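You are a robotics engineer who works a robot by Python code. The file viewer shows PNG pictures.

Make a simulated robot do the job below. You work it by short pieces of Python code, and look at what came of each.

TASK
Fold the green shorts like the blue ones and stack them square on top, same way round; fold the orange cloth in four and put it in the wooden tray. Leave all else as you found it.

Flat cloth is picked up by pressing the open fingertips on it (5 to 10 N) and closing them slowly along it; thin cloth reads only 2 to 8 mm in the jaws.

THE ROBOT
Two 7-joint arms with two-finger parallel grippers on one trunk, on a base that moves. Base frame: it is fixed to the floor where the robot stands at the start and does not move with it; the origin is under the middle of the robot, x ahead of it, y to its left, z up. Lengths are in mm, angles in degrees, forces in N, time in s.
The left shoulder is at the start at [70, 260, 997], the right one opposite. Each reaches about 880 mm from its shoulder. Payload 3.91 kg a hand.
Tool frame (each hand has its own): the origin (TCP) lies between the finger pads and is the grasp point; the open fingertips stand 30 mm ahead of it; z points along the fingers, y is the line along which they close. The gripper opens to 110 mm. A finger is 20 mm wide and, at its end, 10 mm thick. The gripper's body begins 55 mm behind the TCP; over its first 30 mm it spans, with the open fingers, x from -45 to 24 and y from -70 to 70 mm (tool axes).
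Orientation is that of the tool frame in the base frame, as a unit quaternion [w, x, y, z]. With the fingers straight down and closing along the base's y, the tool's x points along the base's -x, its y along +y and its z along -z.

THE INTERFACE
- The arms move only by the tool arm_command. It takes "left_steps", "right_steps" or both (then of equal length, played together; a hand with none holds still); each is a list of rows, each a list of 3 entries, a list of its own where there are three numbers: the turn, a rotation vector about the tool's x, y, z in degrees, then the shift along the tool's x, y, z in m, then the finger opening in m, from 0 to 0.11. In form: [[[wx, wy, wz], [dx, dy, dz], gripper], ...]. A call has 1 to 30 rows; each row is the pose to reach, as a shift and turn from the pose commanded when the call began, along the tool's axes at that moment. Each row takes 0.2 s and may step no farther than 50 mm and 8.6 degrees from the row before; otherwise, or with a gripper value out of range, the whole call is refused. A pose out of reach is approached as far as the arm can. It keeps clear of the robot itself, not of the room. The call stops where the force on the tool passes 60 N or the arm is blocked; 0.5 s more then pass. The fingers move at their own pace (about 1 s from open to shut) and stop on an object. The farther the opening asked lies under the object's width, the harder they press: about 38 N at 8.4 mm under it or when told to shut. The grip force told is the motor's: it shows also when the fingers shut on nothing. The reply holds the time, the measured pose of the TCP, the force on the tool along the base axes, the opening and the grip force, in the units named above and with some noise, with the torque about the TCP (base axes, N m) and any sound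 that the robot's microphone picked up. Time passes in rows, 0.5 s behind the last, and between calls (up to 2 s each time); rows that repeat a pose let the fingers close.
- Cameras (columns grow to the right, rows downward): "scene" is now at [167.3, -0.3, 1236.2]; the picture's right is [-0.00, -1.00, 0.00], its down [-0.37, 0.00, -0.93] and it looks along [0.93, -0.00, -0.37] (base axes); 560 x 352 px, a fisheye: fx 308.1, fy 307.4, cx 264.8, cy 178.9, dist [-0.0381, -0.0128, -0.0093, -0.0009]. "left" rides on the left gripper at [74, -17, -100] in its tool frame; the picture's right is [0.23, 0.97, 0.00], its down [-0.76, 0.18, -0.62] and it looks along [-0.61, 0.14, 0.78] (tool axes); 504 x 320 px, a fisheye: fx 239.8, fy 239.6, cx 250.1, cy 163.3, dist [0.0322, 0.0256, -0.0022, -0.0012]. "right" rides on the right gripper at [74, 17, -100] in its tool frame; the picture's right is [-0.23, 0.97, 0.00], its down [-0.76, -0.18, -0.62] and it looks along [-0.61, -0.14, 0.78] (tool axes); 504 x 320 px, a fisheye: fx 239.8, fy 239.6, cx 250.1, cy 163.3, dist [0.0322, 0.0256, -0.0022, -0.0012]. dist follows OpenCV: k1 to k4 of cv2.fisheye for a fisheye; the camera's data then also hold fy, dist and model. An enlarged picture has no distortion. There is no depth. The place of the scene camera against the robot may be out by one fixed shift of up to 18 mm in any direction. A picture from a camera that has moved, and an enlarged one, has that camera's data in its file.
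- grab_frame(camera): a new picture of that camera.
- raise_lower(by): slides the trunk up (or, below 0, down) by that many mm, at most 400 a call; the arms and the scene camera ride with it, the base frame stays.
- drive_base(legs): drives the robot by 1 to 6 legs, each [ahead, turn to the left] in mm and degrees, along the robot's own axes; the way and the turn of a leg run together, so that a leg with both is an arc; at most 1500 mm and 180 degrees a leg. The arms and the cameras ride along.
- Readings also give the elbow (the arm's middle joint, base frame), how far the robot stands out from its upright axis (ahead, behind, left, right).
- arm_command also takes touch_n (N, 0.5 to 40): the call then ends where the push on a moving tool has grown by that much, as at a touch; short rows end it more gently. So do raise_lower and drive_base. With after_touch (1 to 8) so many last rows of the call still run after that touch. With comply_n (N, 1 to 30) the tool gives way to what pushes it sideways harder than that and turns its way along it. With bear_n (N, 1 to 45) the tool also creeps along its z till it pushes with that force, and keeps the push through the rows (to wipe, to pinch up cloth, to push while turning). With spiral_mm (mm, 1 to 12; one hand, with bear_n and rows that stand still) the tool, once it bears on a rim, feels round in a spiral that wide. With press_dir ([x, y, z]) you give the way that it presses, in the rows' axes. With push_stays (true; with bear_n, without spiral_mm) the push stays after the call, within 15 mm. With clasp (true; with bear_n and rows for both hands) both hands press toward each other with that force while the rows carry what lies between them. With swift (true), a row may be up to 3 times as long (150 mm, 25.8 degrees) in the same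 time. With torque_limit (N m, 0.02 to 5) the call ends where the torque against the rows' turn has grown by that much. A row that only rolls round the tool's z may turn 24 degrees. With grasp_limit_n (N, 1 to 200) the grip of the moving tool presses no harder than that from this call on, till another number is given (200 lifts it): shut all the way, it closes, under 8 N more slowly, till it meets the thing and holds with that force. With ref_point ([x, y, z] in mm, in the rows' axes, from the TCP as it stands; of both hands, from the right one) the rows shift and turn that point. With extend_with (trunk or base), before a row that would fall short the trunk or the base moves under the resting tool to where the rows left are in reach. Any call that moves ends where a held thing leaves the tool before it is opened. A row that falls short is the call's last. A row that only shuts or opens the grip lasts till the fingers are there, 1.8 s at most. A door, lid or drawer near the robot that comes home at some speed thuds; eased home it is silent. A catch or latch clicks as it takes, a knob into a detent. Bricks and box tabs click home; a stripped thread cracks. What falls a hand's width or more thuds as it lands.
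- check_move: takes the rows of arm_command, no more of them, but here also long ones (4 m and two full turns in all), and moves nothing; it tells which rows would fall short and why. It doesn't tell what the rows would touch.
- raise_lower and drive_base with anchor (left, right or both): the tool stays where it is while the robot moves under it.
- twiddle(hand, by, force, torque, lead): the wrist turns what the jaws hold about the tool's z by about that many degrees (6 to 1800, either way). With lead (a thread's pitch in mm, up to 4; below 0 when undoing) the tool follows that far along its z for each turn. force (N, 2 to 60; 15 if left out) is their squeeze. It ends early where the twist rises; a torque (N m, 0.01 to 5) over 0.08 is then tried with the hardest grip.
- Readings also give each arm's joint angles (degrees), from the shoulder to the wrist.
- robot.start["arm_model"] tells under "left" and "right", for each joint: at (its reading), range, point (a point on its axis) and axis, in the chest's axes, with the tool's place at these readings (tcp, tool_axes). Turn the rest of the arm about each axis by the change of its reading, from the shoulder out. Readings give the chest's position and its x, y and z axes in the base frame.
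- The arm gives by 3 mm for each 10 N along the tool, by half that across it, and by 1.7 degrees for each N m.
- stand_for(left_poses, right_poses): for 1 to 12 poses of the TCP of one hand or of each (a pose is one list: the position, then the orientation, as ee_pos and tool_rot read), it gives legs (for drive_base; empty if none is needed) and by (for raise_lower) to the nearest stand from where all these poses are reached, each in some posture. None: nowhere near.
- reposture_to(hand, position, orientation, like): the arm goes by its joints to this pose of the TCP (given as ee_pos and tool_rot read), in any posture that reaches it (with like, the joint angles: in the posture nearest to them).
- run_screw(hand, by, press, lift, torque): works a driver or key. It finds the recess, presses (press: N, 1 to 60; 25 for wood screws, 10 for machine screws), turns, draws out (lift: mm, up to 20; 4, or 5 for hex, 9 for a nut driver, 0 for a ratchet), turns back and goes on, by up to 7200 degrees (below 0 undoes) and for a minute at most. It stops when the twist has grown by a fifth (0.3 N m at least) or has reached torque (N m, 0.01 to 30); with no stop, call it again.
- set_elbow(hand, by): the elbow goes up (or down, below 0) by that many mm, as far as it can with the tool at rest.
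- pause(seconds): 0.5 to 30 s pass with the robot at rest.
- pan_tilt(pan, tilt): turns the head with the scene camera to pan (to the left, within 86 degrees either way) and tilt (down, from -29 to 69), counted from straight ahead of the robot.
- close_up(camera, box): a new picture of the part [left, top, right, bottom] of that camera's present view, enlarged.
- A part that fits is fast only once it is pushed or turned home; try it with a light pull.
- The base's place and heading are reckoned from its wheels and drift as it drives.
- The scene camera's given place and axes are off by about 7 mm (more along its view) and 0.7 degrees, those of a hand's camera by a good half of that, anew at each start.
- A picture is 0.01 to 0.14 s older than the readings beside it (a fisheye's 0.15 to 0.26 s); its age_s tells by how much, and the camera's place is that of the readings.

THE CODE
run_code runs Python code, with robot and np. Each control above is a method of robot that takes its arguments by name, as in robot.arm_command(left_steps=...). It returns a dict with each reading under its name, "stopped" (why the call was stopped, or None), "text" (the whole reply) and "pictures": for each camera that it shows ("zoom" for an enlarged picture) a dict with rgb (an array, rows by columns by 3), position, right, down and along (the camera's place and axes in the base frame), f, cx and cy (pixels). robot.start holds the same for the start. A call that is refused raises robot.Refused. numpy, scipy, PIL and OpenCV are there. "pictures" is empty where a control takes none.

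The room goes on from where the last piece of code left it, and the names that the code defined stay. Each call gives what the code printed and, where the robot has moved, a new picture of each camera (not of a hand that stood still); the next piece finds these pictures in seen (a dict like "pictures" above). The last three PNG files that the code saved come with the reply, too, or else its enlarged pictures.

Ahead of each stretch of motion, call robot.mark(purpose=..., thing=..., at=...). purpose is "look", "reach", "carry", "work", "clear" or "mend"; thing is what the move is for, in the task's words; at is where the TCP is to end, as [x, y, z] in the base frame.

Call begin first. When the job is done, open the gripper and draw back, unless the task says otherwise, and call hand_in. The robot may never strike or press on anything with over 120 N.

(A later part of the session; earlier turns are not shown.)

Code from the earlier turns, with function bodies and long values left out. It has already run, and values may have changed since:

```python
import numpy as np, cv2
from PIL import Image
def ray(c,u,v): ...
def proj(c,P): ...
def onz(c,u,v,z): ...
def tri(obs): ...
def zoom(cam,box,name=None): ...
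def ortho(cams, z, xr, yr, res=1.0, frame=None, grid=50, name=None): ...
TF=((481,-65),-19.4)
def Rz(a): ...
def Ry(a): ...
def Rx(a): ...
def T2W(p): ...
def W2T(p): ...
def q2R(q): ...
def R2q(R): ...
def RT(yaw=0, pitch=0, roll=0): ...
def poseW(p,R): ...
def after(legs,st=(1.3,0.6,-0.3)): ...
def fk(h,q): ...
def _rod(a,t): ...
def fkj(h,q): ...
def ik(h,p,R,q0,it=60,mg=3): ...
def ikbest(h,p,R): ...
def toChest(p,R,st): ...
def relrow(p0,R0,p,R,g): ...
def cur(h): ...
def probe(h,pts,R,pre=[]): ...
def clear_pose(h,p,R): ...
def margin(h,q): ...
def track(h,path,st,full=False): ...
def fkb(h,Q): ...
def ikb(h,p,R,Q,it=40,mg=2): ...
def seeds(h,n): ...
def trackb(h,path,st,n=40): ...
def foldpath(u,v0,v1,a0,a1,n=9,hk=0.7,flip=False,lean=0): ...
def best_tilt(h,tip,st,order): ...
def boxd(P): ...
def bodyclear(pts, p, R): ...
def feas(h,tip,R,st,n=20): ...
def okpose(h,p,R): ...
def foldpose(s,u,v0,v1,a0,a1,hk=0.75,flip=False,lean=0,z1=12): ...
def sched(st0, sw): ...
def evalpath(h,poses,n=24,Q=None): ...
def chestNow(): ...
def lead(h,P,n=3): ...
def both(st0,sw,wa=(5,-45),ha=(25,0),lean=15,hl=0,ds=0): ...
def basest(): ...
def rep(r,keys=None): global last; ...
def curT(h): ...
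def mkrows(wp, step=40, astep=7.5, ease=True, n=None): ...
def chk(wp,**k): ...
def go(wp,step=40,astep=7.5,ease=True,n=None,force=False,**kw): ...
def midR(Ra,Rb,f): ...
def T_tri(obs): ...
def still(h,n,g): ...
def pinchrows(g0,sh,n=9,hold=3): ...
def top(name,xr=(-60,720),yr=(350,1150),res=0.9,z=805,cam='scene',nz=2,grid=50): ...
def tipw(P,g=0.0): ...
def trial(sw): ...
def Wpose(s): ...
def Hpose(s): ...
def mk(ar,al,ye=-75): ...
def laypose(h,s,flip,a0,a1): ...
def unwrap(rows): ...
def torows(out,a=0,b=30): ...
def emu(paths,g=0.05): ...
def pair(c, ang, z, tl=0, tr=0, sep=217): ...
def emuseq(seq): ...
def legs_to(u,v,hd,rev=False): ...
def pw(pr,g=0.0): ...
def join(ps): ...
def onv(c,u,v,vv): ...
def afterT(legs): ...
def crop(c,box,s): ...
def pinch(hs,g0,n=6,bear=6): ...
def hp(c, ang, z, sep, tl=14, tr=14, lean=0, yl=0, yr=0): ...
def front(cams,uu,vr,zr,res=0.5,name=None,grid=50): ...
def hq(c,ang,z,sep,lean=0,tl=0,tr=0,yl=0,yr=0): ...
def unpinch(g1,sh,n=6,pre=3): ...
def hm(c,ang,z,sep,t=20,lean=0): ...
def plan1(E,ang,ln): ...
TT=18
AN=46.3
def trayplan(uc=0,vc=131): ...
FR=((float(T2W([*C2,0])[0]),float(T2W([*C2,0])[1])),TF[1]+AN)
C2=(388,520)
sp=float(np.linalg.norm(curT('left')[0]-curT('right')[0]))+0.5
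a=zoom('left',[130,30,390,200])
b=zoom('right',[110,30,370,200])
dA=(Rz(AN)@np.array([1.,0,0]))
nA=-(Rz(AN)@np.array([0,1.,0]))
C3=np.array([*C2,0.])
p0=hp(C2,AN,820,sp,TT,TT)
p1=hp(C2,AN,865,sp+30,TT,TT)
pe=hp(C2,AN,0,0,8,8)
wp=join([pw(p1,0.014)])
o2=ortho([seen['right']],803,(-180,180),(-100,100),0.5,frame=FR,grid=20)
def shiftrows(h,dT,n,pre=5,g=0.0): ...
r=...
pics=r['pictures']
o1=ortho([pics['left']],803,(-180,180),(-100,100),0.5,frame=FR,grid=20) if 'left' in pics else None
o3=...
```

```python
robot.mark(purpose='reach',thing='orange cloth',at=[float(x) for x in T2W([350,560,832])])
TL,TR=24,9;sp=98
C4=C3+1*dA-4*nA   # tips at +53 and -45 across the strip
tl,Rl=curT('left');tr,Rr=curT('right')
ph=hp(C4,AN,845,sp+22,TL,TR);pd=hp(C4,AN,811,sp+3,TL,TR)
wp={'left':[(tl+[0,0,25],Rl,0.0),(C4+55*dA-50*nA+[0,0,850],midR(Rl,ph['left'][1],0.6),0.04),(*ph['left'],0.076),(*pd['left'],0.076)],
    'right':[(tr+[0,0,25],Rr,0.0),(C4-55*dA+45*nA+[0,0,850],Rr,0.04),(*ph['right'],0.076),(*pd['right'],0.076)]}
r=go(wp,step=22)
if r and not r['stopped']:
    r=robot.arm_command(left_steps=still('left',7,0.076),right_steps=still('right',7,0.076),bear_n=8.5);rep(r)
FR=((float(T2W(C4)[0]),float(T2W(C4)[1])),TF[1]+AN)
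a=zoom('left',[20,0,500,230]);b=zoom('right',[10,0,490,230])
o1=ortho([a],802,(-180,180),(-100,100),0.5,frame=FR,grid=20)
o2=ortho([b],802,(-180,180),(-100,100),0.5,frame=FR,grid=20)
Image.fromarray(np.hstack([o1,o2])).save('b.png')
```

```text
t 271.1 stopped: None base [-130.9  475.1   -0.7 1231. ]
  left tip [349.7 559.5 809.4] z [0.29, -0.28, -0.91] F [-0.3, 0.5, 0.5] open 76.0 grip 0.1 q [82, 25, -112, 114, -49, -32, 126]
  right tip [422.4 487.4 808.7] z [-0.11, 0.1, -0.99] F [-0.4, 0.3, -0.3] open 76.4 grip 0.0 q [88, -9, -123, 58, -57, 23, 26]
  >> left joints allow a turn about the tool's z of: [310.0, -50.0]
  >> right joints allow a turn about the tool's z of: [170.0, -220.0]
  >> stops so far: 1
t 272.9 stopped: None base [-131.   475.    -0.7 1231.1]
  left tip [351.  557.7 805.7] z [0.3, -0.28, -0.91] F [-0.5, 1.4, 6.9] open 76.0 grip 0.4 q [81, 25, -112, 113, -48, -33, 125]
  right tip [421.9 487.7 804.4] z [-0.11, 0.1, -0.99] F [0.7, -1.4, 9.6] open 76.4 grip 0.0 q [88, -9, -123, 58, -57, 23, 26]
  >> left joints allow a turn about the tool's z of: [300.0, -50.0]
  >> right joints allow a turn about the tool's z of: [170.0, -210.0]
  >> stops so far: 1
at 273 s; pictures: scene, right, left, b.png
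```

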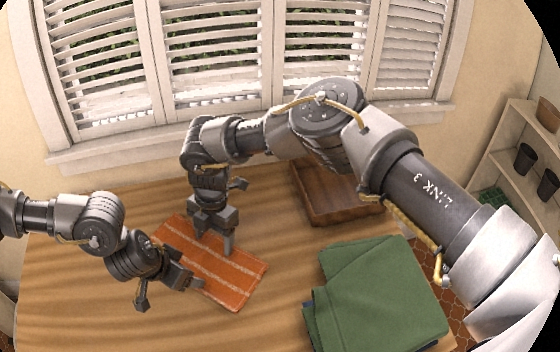

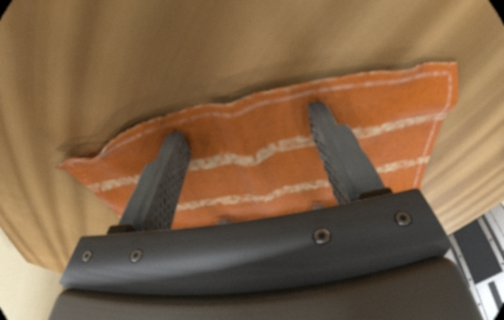

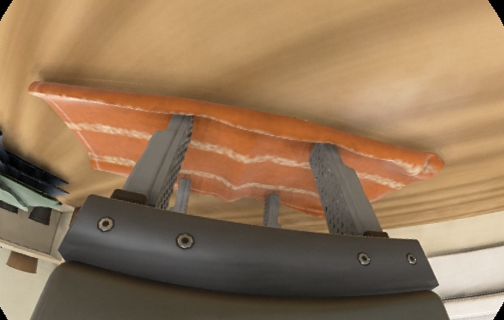

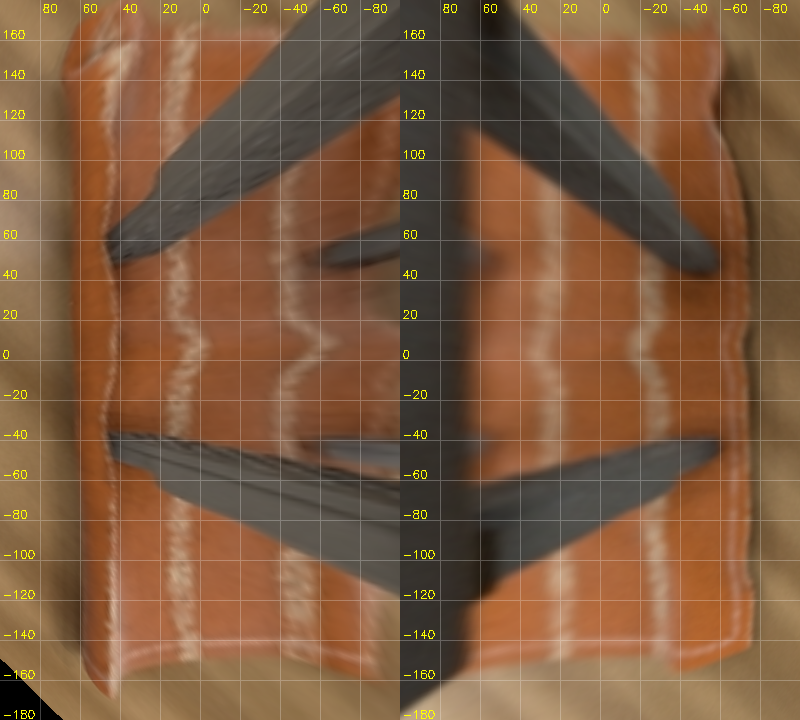

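```python
r=pinch(['left','right'],{'left':0.076,'right':0.076},n=12,bear=8.5)
a=zoom('left',[130,30,390,200]);b=zoom('right',[110,30,370,200]);im1=np.hstack([a['rgb'],b['rgb']])
robot.mark(purpose='carry',thing='orange cloth',at=[float(x) for x in T2W([495,190,845])])
tl,Rl=curT('left');tr,Rr=curT('right');sp=float(np.linalg.norm(tl-tr));C5=(tl+tr)/2;print(sp,C5)
r=go({'left':[(tl+[0,0,50],Rl,0)],'right':[(tr+[0,0,50],Rr,0)]},step=14)
a=zoom('left',[130,30,390,200]);b=zoom('right',[110,30,370,200]);im2=np.hstack([a['rgb'],b['rgb']])
Image.fromarray(np.vstack([im1,im2])).save('a.png')
z1=zoom('scene',[130,180,290,320],'b.png')
```

```text
t 278.3 stopped: None base [-131.   475.    -0.7 1231.1]
  left tip [351.7 556.9 805.7] z [0.3, -0.29, -0.91] F [-0.2, -0.1, 8.8] open 3.5 grip 38.4 q [81, 25, -112, 113, -48, -33, 124]
  right tip [420.5 488.3 804.5] z [-0.11, 0.1, -0.99] F [-1.9, 0.3, 9.0] open 3.5 grip 38.1 q [88, -9, -123, 58, -57, 23, 26]
  >> left joints allow a turn about the tool's z of: [300.0, -50.0]
  >> right joints allow a turn about the tool's z of: [170.0, -210.0]
  >> stops so far: 1
97.1542808054665 [386.1 522.6 805.1]
t 279.9 stopped: None base [-131.   475.    -0.7 1231. ]
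  left tip [352.8 557.4 851.4] z [0.29, -0.28, -0.91] F [-0.1, 0.1, -0.5] open 3.5 grip 38.1 q [86, 25, -109, 118, -55, -30, 132]
  right tip [422.  488.1 850.9] z [-0.11, 0.1, -0.99] F [-0.7, 0.5, 0.0] open 3.1 grip 38.4 q [92, -7, -119, 63, -60, 23, 28]
  >> left joints allow a turn about the tool's z of: [310.0, -40.0]
  >> right joints allow a turn about the tool's z of: [160.0, -220.0]
  >> stops so far: 1
at 280 s; pictures: scene, right, left, a.png, b.png
```

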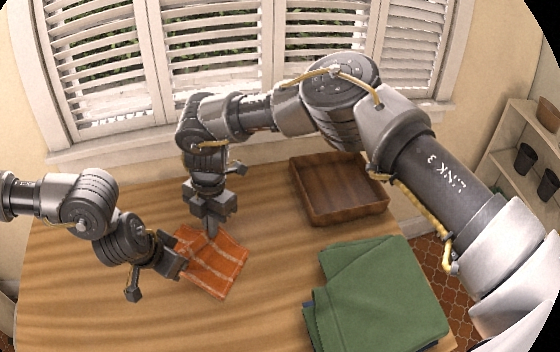

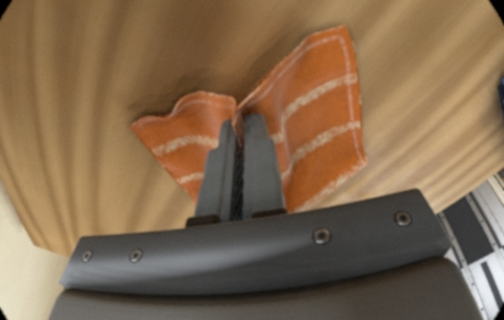

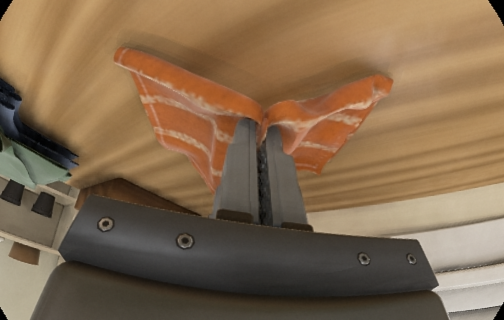

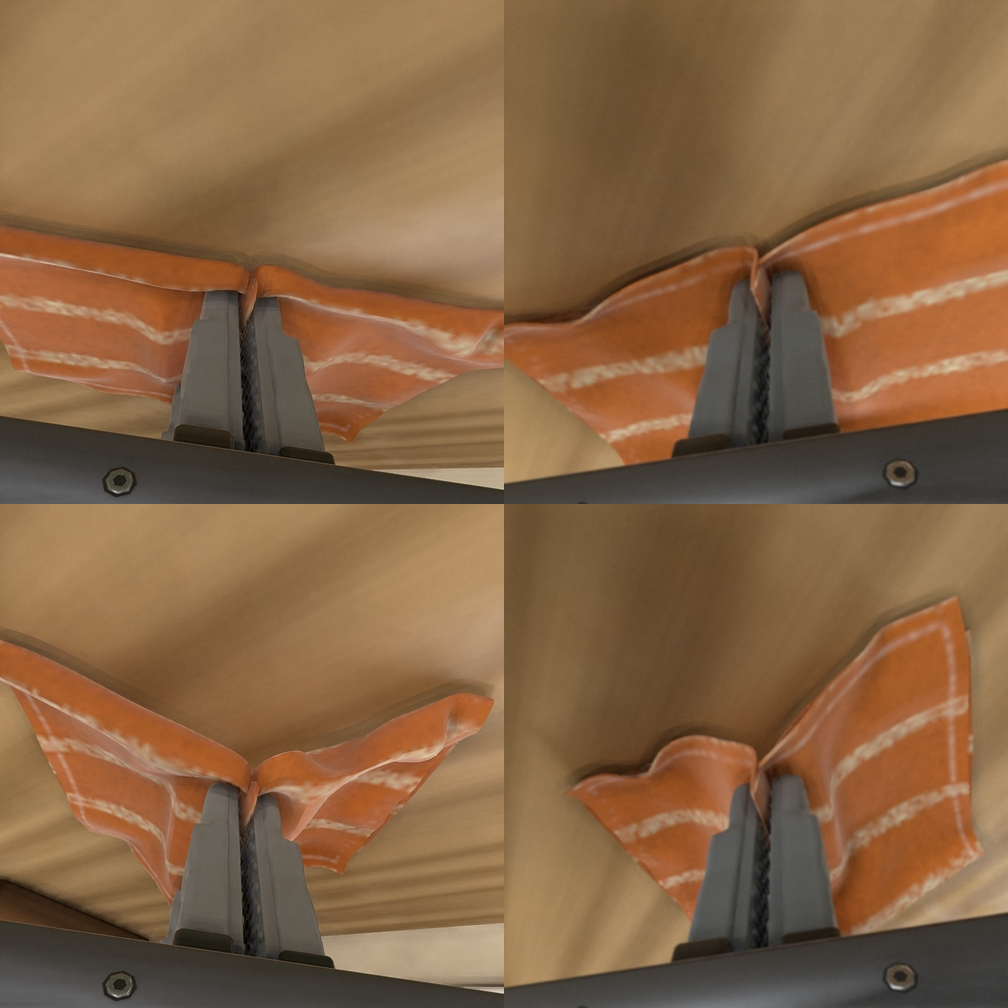

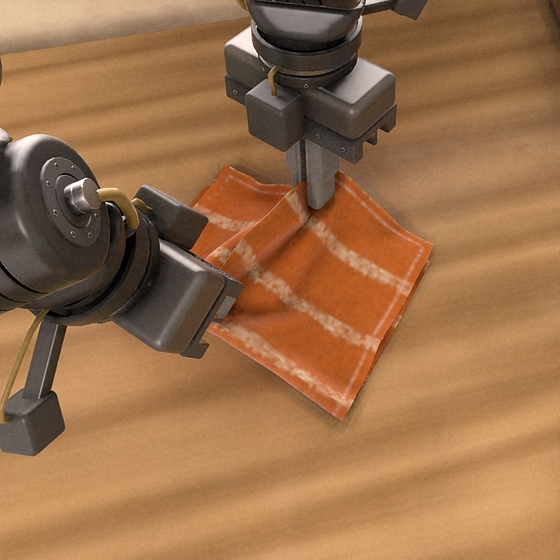

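```python
sp=97.5
def H(c,ang,z,lean=0): return hp(c,ang,z,sp,TL,TR,lean=lean)
def trayplan(uc=0,vc=135):
    return [H((604+uc,vc),0,985,42),H((610+uc,vc),0,935,42),H((600+uc,vc),0,912,38),H((560+uc,vc),0,878,29),H((520+uc,vc),0,842,21),H((497+uc,vc),0,824,17)]
st0=basest();st1=(st0[0],st0[1],-20,st0[3])
P=[H(C5,AN,935),H((400,505),40,990,6),H((450,450),24,1005,18)]
seq=[(p,st0) for p in P]+[(H((500,220),3,1005,28),st1)]+[(p,st1) for p in trayplan()]
t=emuseq(seq);print(t)
if 'every row' in t:
    r=go(join([pw(p) for p in P]),step=24)
    z1=zoom('scene',[170,120,330,280],'b.png')
```

```text
every row is in reach
t 282.9 stopped: None base [-131.   475.    -0.7 1231.8]
  left tip [ 429.8  493.8 1004.8] z [0.42, -0.25, -0.87] F [0.0, 0.0, 0.2] open 3.5 grip 37.6 q [105, 14, -104, 110, -63, -16, 115]
  right tip [ 470.5  404.6 1004.1] z [0.21, 0.27, -0.94] F [-0.3, 1.0, -0.3] open 3.1 grip 38.0 q [104, 18, -104, 92, -61, 6, 50]
  >> left joints allow a turn about the tool's z of: [300.0, -60.0]
  >> right joints allow a turn about the tool's z of: [130.0, -240.0]
  >> stops so far: 1
at 284 s; pictures: scene, right, left, b.png
```

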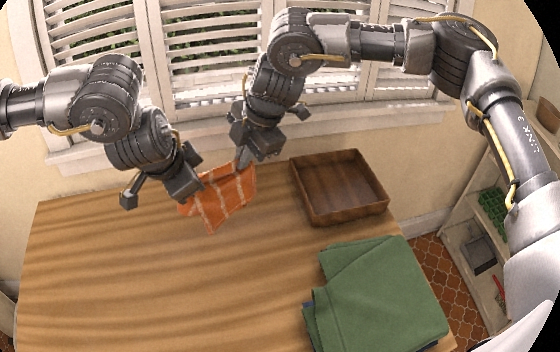

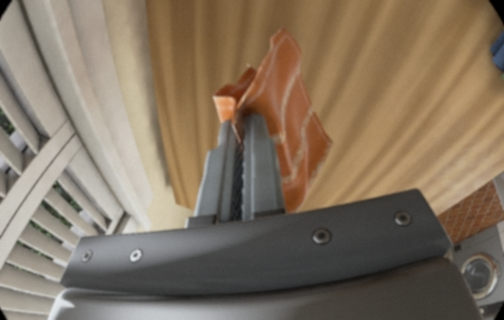

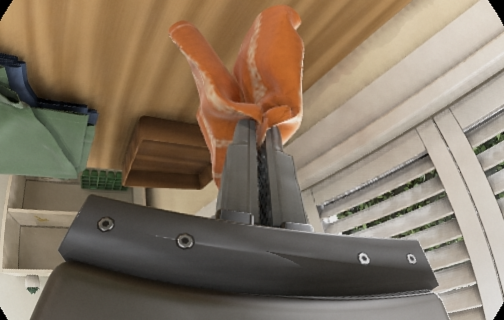

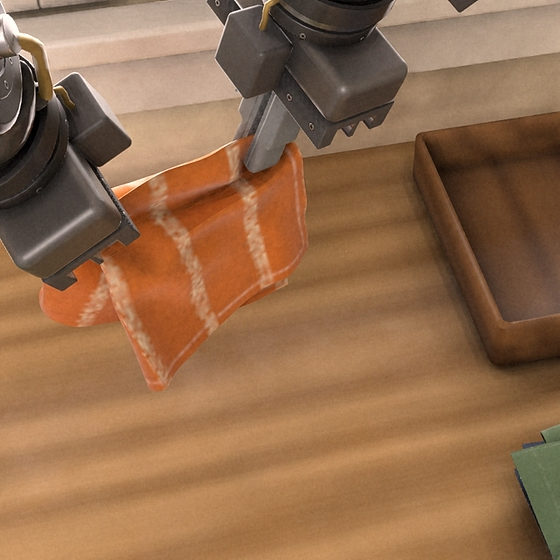

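```python
r=robot.drive_base(legs=[[0,-19.5]]);rep(r)
P=[H((545,190),2,1005,34),H((585,137),0,990,43)]
r=go(join([pw(p) for p in P]),step=24)
a=zoom('left',[100,0,400,230]);b=zoom('right',[100,0,400,230])
Image.fromarray(np.hstack([a['rgb'],b['rgb']])).save('a.png')
z1=zoom('scene',[170,90,340,260],'b.png')
```

```text
t 286.3 stopped: None base [-131.2  475.4  -20.3 1231.8]
  left tip [ 403.8  303.8 1004.9] z [0.31, -0.38, -0.87] F [-0.7, 0.5, 0.0] open 3.5 grip 37.9 q [105, 15, -104, 109, -63, -16, 114]
  right tip [ 411.   206.4 1003.8] z [0.29, 0.18, -0.94] F [0.0, 0.3, -0.5] open 3.1 grip 38.9 q [104, 18, -104, 92, -61, 6, 50]
  >> stops so far: 1
t 289.8 stopped: None base [-131.2  475.4  -20.3 1231.9]
  left tip [585.2 186.2 990.2] z [0.62, -0.41, -0.67] F [-0.7, 0.7, -0.2] open 3.5 grip 38.3 q [97, -2, -115, 64, -42, -22, 76]
  right tip [585.4  88.5 990.4] z [0.67, 0.15, -0.72] F [0.4, 0.5, -0.1] open 3.1 grip 37.5 q [94, 18, -108, 60, -34, 2, 24]
  >> left joints allow a turn about the tool's z of: [270.0, -240.0]
  >> right joints allow a turn about the tool's z of: [310.0, -220.0]
  >> stops so far: 1
at 291 s; pictures: scene, right, left, a.png, b.png
```

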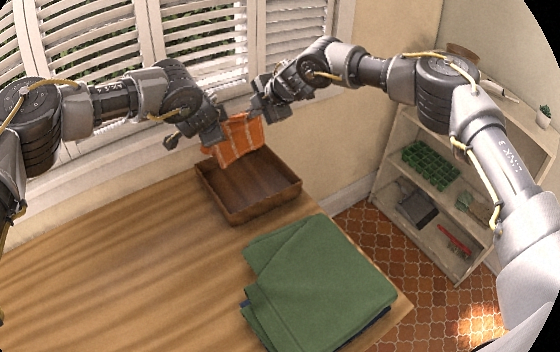

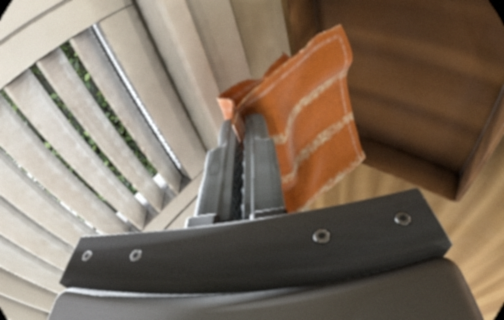

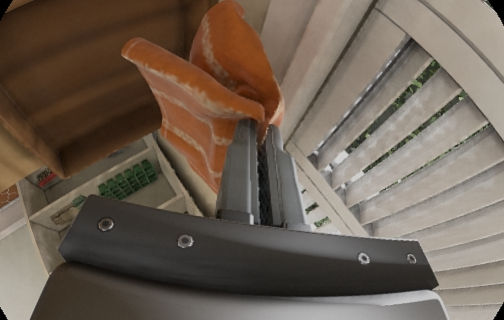

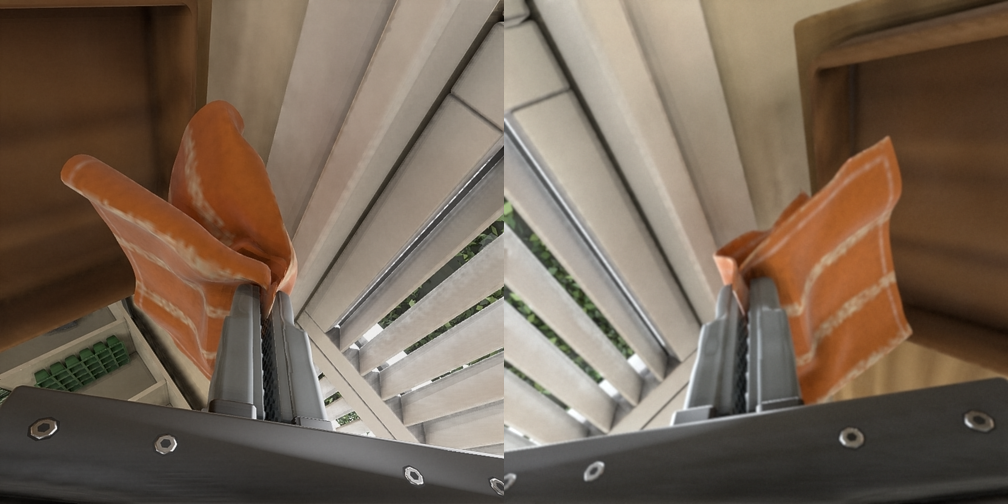

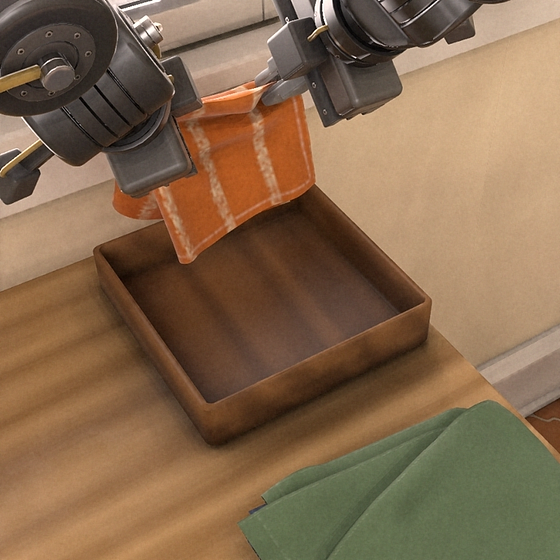

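```python
Sx=seen
print('near half crease corner',T_tri([(a,66,170),(z1,184,263),(b,912-504,335)]))
print('near half open corner',T_tri([(a,136,303),(z1,315,186),(b,889-504,137)]))
print('far half crease corner',T_tri([(a,222,101),(z1,116,208)]))
for nm,uv in (('near-left',(207,408)),('near-right',(430,300)),('far-left',(96,248))):
    print(nm,W2T(onz(z1,*uv,857)))
print('far-right by right cam',W2T(onz(b,800-504,28,857)))
print('far-left by right cam',W2T(onz(Sx['right'],462,199,857)))
o1=ortho([Sx['left']],857,(400,680),(0,280),0.6,frame=TF,grid=20)
o2=ortho([Sx['right']],857,(400,680),(0,280),0.6,frame=TF,grid=20)
o3=ortho([z1],857,(400,680),(0,280),0.6,frame=TF,grid=20)
Image.fromarray(np.hstack([o1,o2,o3])).save('c.png')
```

```text
near half crease corner (array([541.4, 193. , 888.9]), array([2.8, 2.9, 2.6]))
near half open corner (array([566.1,  52.2, 890. ]), array([7.5, 6.7, 3.6]))
far half crease corner (array([635.4, 212.1, 889.8]), array([3., 3.]))
near-left [422.3 235.4 857. ]
near-right [424.4  21.9 857. ]
far-left [636.1 235.4 857. ]
far-right by right cam [642.1   9.1 857. ]
far-left by right cam [419.5 224.6 857. ]
at 291 s; pictures: c.png
```

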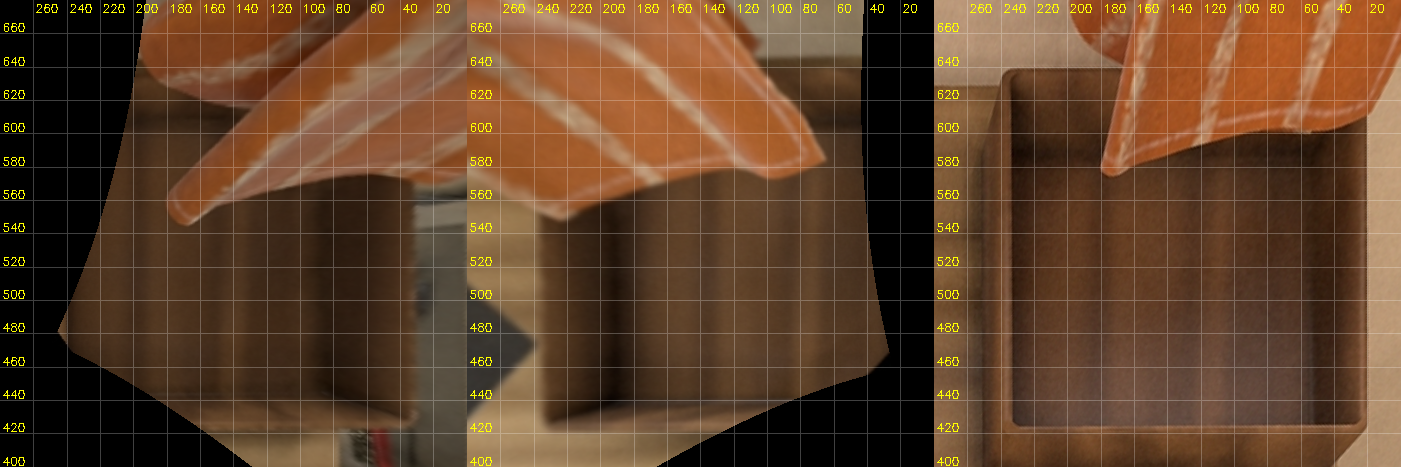

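```python
VC=133
P=[H((622,VC),0,975,66)]
Q=[H((628,VC),0,915,66),H((600,VC),0,915,64),H((572,VC),0,898,56),H((540,VC),0,868,38),H((515,VC),0,843,25),H((497,VC),0,824,17)]
N,t=chk(join([pw(p) for p in P+Q]),step=15,astep=5);print(t)
if 'every row' in t:
    r=go(join([pw(p) for p in P]),step=20,astep=6)
    a=zoom('left',[40,0,340,230]);b=zoom('right',[160,0,460,230])
    Image.fromarray(np.hstack([a['rgb'],b['rgb']])).save('a.png')
    z1=zoom('scene',[170,90,340,260],'b.png')
```

```text
every row is in reach
t 292.3 stopped: None base [-131.2  475.4  -20.3 1233.8]
  left tip [621.3 182.  974.8] z [0.83, -0.41, -0.37] F [-0.7, 0.8, -0.1] open 3.5 grip 37.7 q [91, -4, -125, 62, -25, -44, 66]
  right tip [621.7  84.4 974.8] z [0.9, 0.16, -0.4] F [0.0, 0.6, -0.4] open 3.1 grip 37.9 q [82, 21, -107, 61, -4, -9, 12]
  >> left joints allow a turn about the tool's z of: [260.0, -250.0]
  >> right joints allow a turn about the tool's z of: [290.0, -210.0]
  >> stops so far: 1
at 294 s; pictures: scene, right, left, a.png, b.png
```

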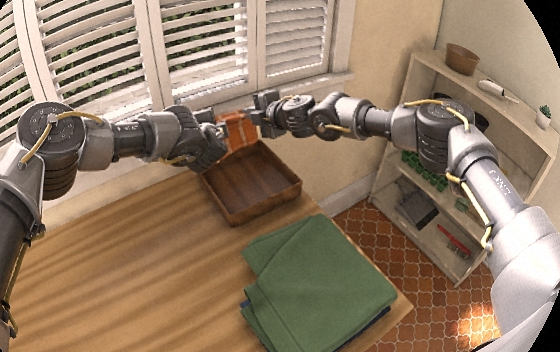

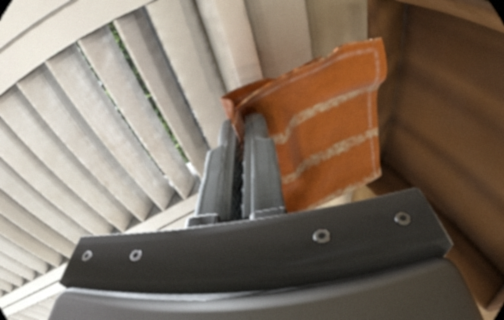

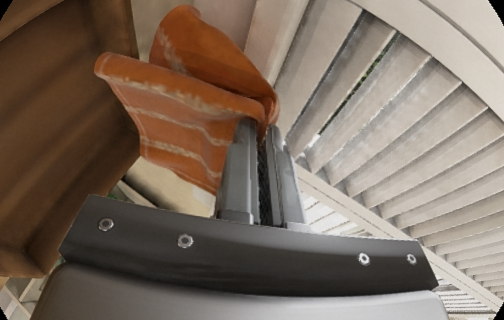

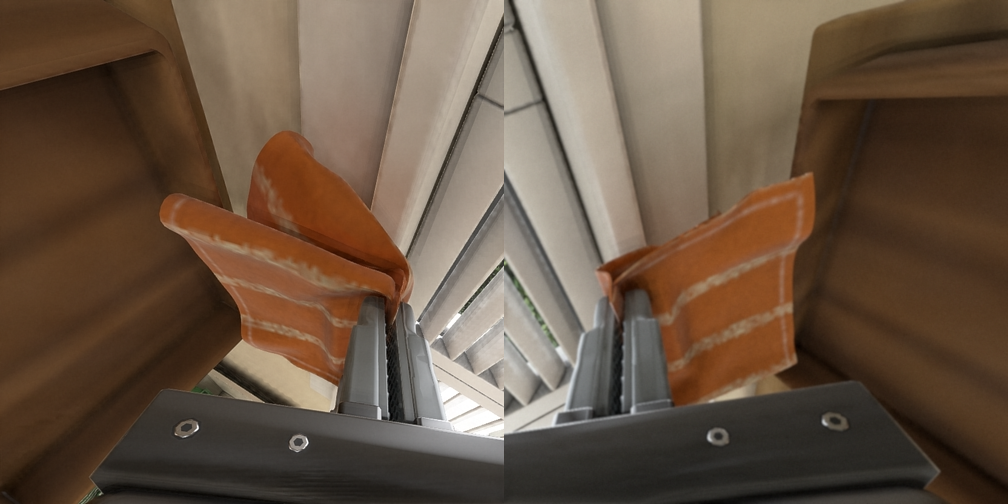

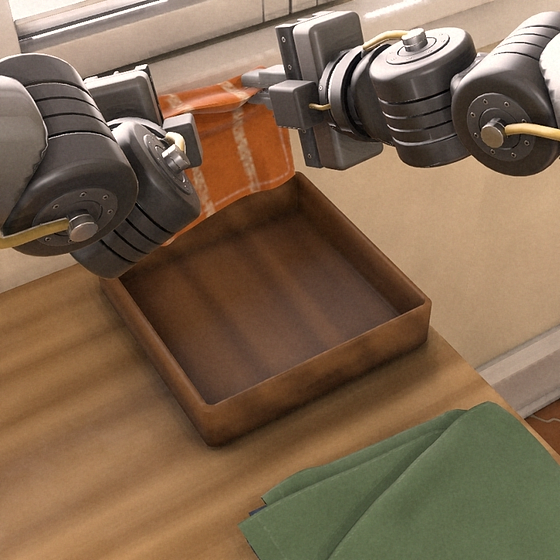

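```python
print('near half crease corner',T_tri([(a,163,215),(b,795-504,364)]))
print('near half open corner',T_tri([(a,243,341),(b,812-504,174),(z1,295,174)]))
print('far-right rim corner',T_tri([(a,240,312),(b,818-504,32),(z1,301,174)]))
```

```text
near half crease corner (array([595. , 192. , 864.6]), array([0.3, 0.3]))
near half open corner (array([606.2,  48.4, 875.7]), array([8.4, 3. , 7.7]))
far-right rim corner (array([649.3,  10.3, 831.3]), array([13.4,  6. ,  7.5]))
at 294 s; pictures: none, as the robot has not moved
```

```python
Q=[H((629,VC),0,950,66),H((629,VC),0,916,66),H((605,VC),0,913,66),H((578,VC),0,906,64)]
r=go(join([pw(p) for p in Q]),step=10)
a=zoom('left',[40,0,340,230]);b=zoom('right',[160,0,460,230])
Image.fromarray(np.hstack([a['rgb'],b['rgb']])).save('a.png')
z1=zoom('scene',[170,100,340,260],'b.png')
```

```text
t 297.1 stopped: None base [-131.2  475.4  -20.3 1232. ]
  left tip [578.7 181.8 906. ] z [0.82, -0.4, -0.4] F [-0.7, 0.7, -0.2] open 3.5 grip 37.2 q [82, -3, -120, 64, -21, -52, 58]
  right tip [578.   84.3 906. ] z [0.89, 0.16, -0.43] F [0.0, 0.5, -0.4] open 3.1 grip 38.0 q [77, 25, -110, 68, 2, -13, 9]
  >> left joints allow a turn about the tool's z of: [260.0, -230.0]
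  >> right joints allow a turn about the tool's z of: [280.0, -210.0]
  >> stops so far: 1
at 297 s; pictures: scene, right, left, a.png, b.png
```

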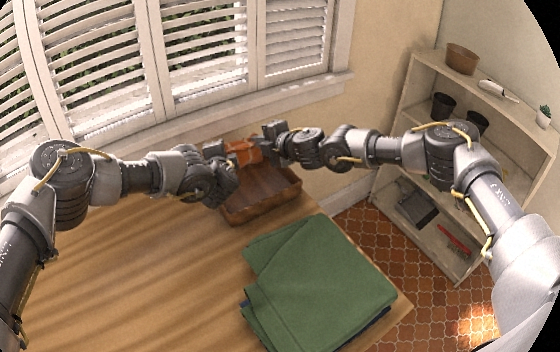

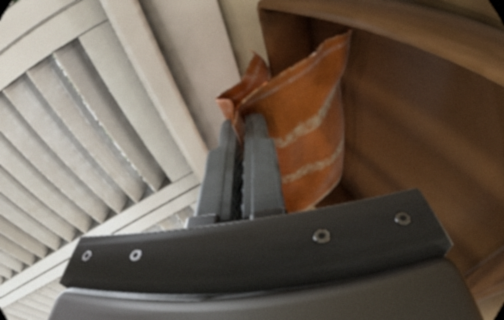

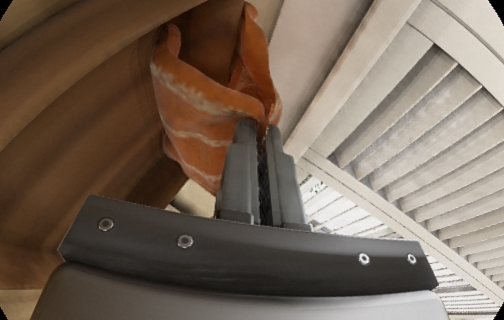

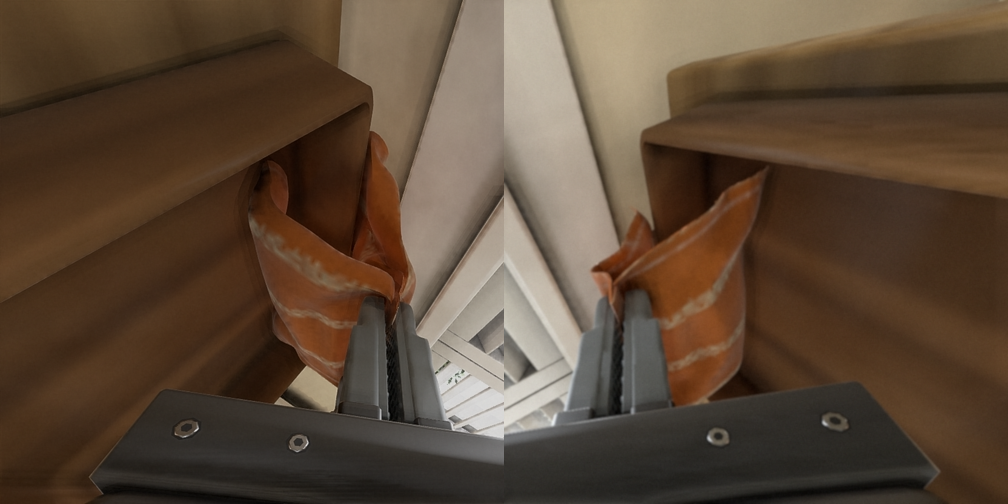

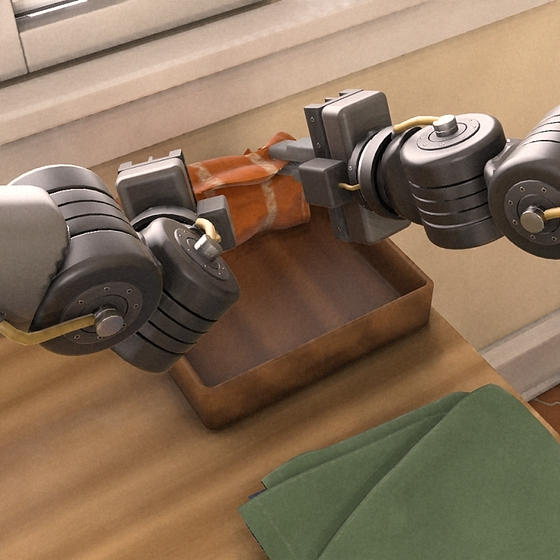

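```python
Q=[H((548,VC),0,885,48),H((518,VC),0,852,29),H((495,VC),0,827,17)]
r=go(join([pw(p) for p in Q]),step=12,astep=5)
a=zoom('left',[120,0,420,230]);b=zoom('right',[90,0,390,230])
Image.fromarray(np.hstack([a['rgb'],b['rgb']])).save('a.png')
z1=zoom('scene',[170,100,340,260],'b.png')
```

```text
t 300.3 stopped: None base [-131.2  475.4  -20.3 1231.5]
  left tip [494.8 182.6 827.3] z [0.26, -0.41, -0.88] F [-0.3, -0.1, 0.9] open 3.5 grip 37.5 q [76, -3, -95, 50, -50, -15, 64]
  right tip [495.5  85.1 827.1] z [0.28, 0.16, -0.95] F [0.2, 0.7, -0.2] open 3.1 grip 37.6 q [85, 10, -117, 45, -47, 18, 23]
  >> left joints allow a turn about the tool's z of: [280.0, -200.0]
  >> right joints allow a turn about the tool's z of: [360.0, -220.0]
  >> stops so far: 1
at 300 s; pictures: scene, right, left, a.png, b.png
```

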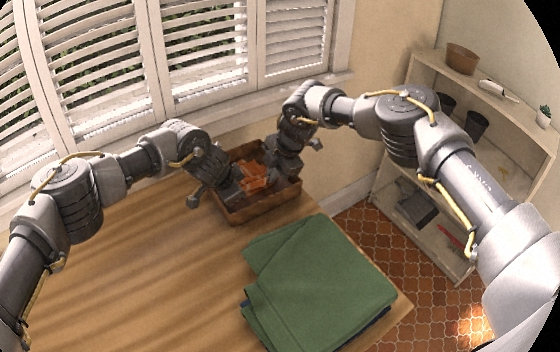

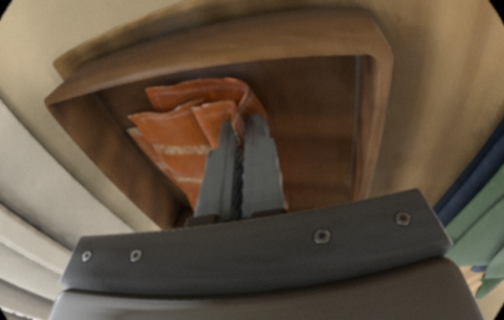

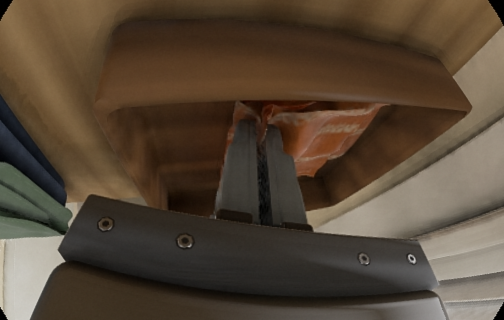

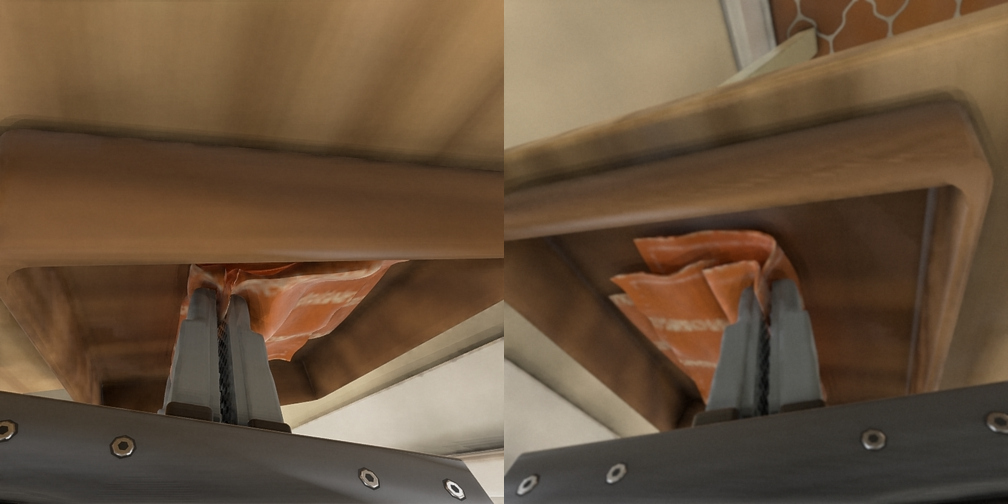

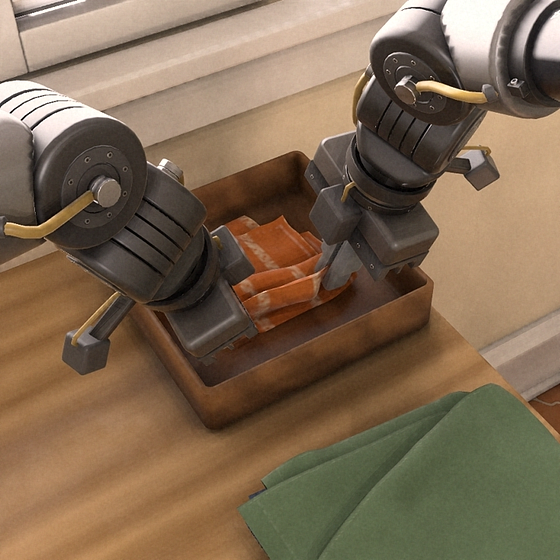

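```python
robot.mark(purpose='clear',thing='orange cloth',at=[float(x) for x in T2W([440,240,990])])
r=go(join([pw(H((490,VC),0,828,17),0.014),pw(H((478,VC),0,830,17),0.028)]),n=5,ease=False)
if r and not r['stopped']:
    r=go(join([pw(H((470,VC),0,852,17),0.028),pw(hp((462,VC),0,890,sp+25,TL,TR,lean=17),0.028),pw(hp((470,VC+25),0,965,sp+150,TL,TR+6,lean=15),0.028)]),step=20)
a=zoom('left',[100,0,400,230]);b=zoom('right',[100,0,400,230])
Image.fromarray(np.hstack([a['rgb'],b['rgb']])).save('a.png')
z1=zoom('scene',[190,130,310,240],'b.png')
```

```text
t 301.6 stopped: None base [-131.2  475.4  -20.3 1231. ]
  left tip [477.8 181.5 830. ] z [0.27, -0.4, -0.87] F [-0.2, 0.2, -0.1] open 28.5 grip 0.0 q [77, -2, -96, 56, -50, -18, 68]
  right tip [477.9  83.5 830.1] z [0.29, 0.15, -0.94] F [-0.3, 0.4, -0.3] open 28.1 grip 0.1 q [86, 15, -115, 55, -47, 12, 26]
  >> left joints allow a turn about the tool's z of: [280.0, -190.0]
  >> right joints allow a turn about the tool's z of: [360.0, -220.0]
  >> stops so far: 1
t 304.2 stopped: None base [-131.2  475.4  -20.3 1231.2]
  left tip [470.  281.9 964.9] z [0.24, -0.41, -0.88] F [-0.5, 0.5, -0.2] open 28.5 grip 0.0 q [87, 16, -86, 88, -69, -17, 84]
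  right tip [469.6  34.2 965. ] z [0.25, 0.26, -0.93] F [-0.2, 0.3, -0.5] open 28.1 grip 0.0 q [99, 20, -115, 53, -57, 30, 20]
  >> left joints allow a turn about the tool's z of: [280.0, -90.0]
  >> right joints allow a turn about the tool's z of: [180.0, -220.0]
  >> stops so far: 1
at 304 s; pictures: scene, right, left, a.png, b.png
```

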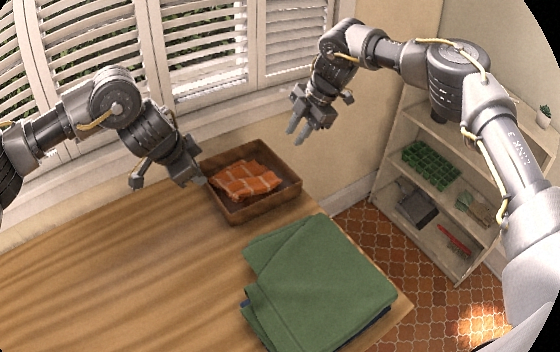

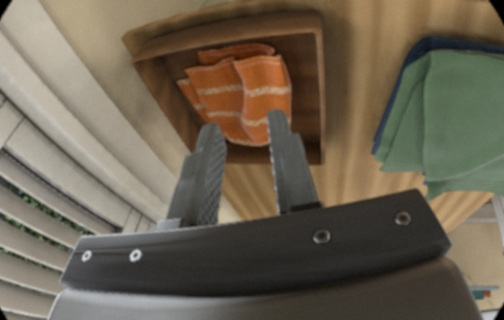

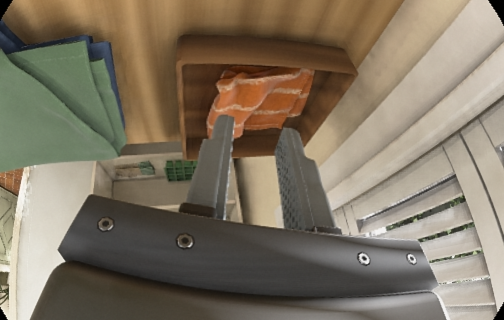

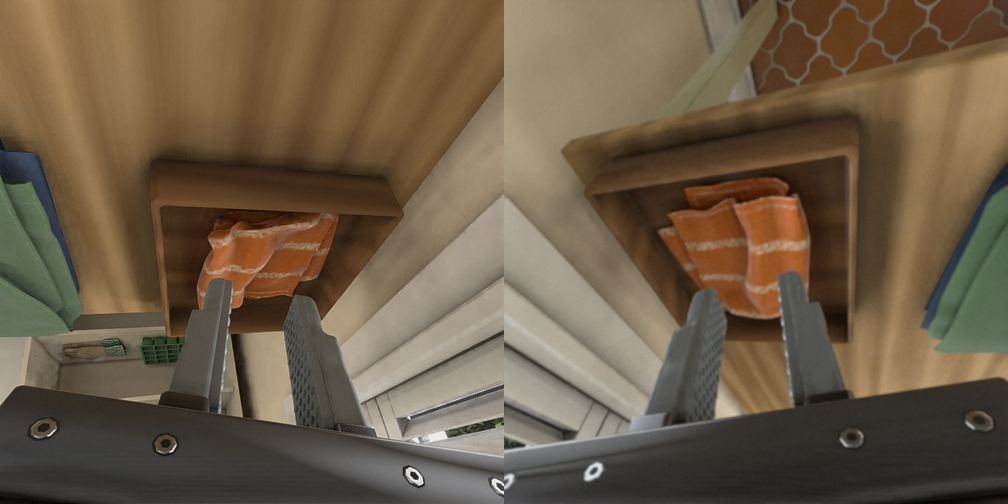

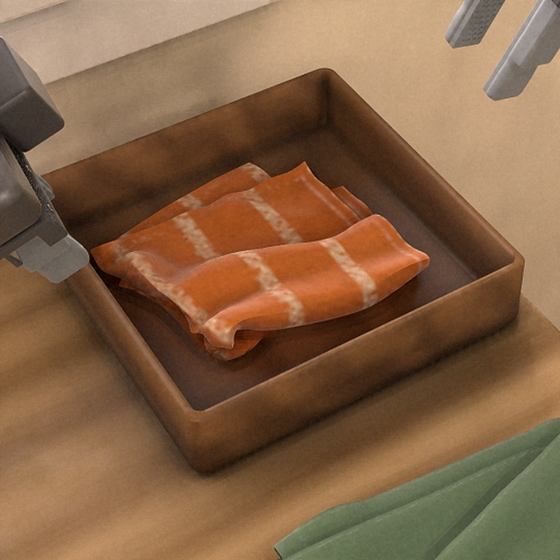

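```python
a=zoom('left',[195,50,325,160]);b=zoom('right',[165,30,305,160])
Image.fromarray(np.hstack([a['rgb'],b['rgb']])).save('a.png')
z1=zoom('scene',[205,150,290,215],'b.png')
o1=ortho([a],815,(410,650),(20,250),0.5,frame=TF,grid=20)
o2=ortho([b],815,(410,650),(20,250),0.5,frame=TF,grid=20)
o3=ortho([z1],815,(410,650),(20,250),0.5,frame=TF,grid=20)
Image.fromarray(np.hstack([o1,o2,o3])).save('c.png')
```

```text
at 304 s; pictures: a.png, b.png, c.png
```

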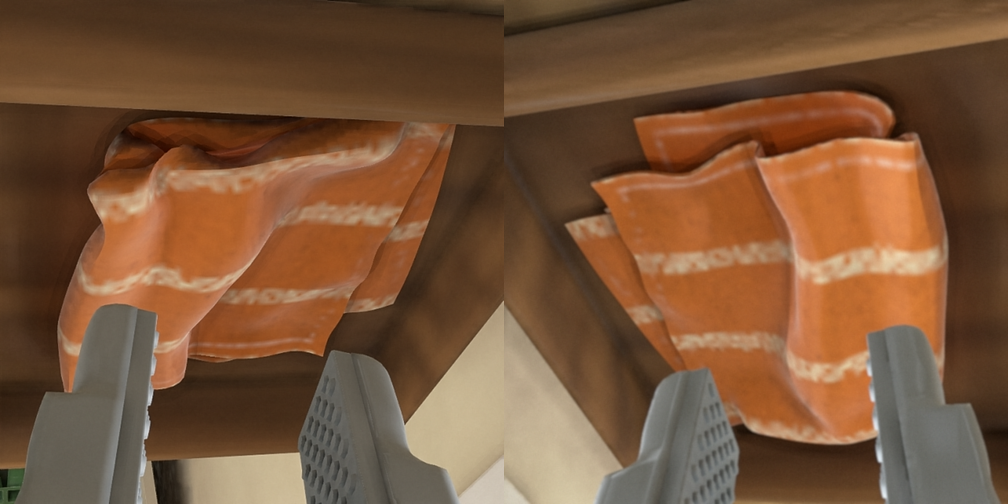

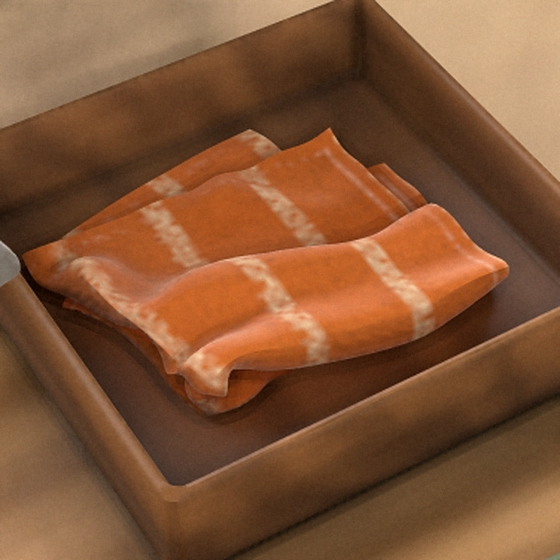

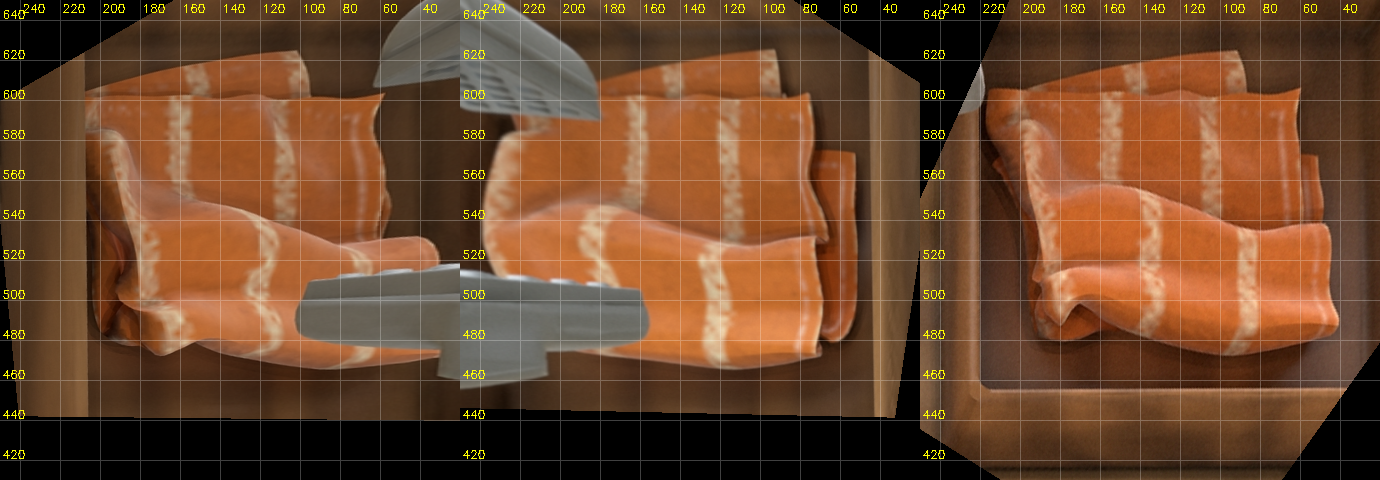

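```python
print('apex open side',T_tri([(b,411,135),(z1,507,266)]))
print('hump open side',T_tri([(b,254,143),(z1,431,205)]))
print('top far corner',T_tri([(b,87,182),(z1,331,128),(a,324,356)]))
print('inner far corner',T_tri([(b,62,224),(z1,248,130),(a,395,303)]))
print('bottom far corner',T_tri([(b,131,118),(z1,384,164)]))
print('apex crease side',T_tri([(a,100,215),(z1,226,392)]))
print('hump stripe',T_tri([(a,262,225),(z1,240,257)]))
```

```text
apex open side (array([467.9,  56.3, 839.9]), array([0.1, 0.1]))
hump open side (array([522.5,  58. , 831.5]), array([0.1, 0.1]))
top far corner (array([596.8,  68.2, 824.1]), array([1.7, 3.5, 2.6]))
inner far corner (array([628.4,  94.1, 811.2]), array([1.6, 3.3, 2.6]))
bottom far corner (array([571.7,  52. , 815.5]), array([0.7, 0.7]))
apex crease side (array([471.4, 186.2, 840.1]), array([2.3, 2.3]))
hump stripe (array([554.7, 136.2, 805.7]), array([6.1, 6.1]))
at 304 s; pictures: none, as the robot has not moved
```

```python
robot.mark(purpose='work',thing='orange cloth',at=[float(x) for x in T2W([478,128,842])])
RP=Ry(-14)@RT(180)
tr,Rr=curT('right')
r=go({'right':[((495,90,930),midR(Rr,RP,0.6),0.06),((513,128,868),RP,0.08),((512,128,838),RP,0.08)]},step=25)
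if r and not r['stopped']:
    r=go({'right':[((502,128,826),RP,0.08),((484,128,818),RP,0.08)]},step=7)
b=zoom('right',[110,0,400,230],'a.png')
z1=zoom('scene',[205,150,290,215],'b.png')
```

```text
t 307.7 stopped: None base [-131.2  475.4  -20.3 1231.4]
  left tip [470.2 282.  964.7] z [0.24, -0.41, -0.88] F [-0.2, 0.6, -0.2] open 28.5 grip 0.1 q [87, 16, -86, 88, -69, -17, 84]
  right tip [511.7 128.5 838.1] z [0.24, 0.01, -0.97] F [-0.7, 0.8, -0.4] open 80.0 grip 0.1 q [88, -2, -127, 40, -49, 19, -56]
  >> right joints allow a turn about the tool's z of: [360.0, -130.0]
  >> stops so far: 1
t 309.9 stopped: None base [-131.2  475.4  -20.3 1231.4]
  left tip [470.  281.9 964.6] z [0.24, -0.41, -0.88] F [-0.3, 0.6, -0.4] open 28.5 grip 0.1 q [87, 16, -86, 88, -69, -17, 84]
  right tip [483.9 128.3 818.4] z [0.24, -0.0, -0.97] F [-0.4, 0.7, -0.3] open 80.0 grip 0.0 q [88, 3, -125, 52, -49, 11, -53]
  >> right joints allow a turn about the tool's z of: [360.0, -130.0]
  >> stops so far: 1
at 310 s; pictures: scene, right, a.png, b.png
```

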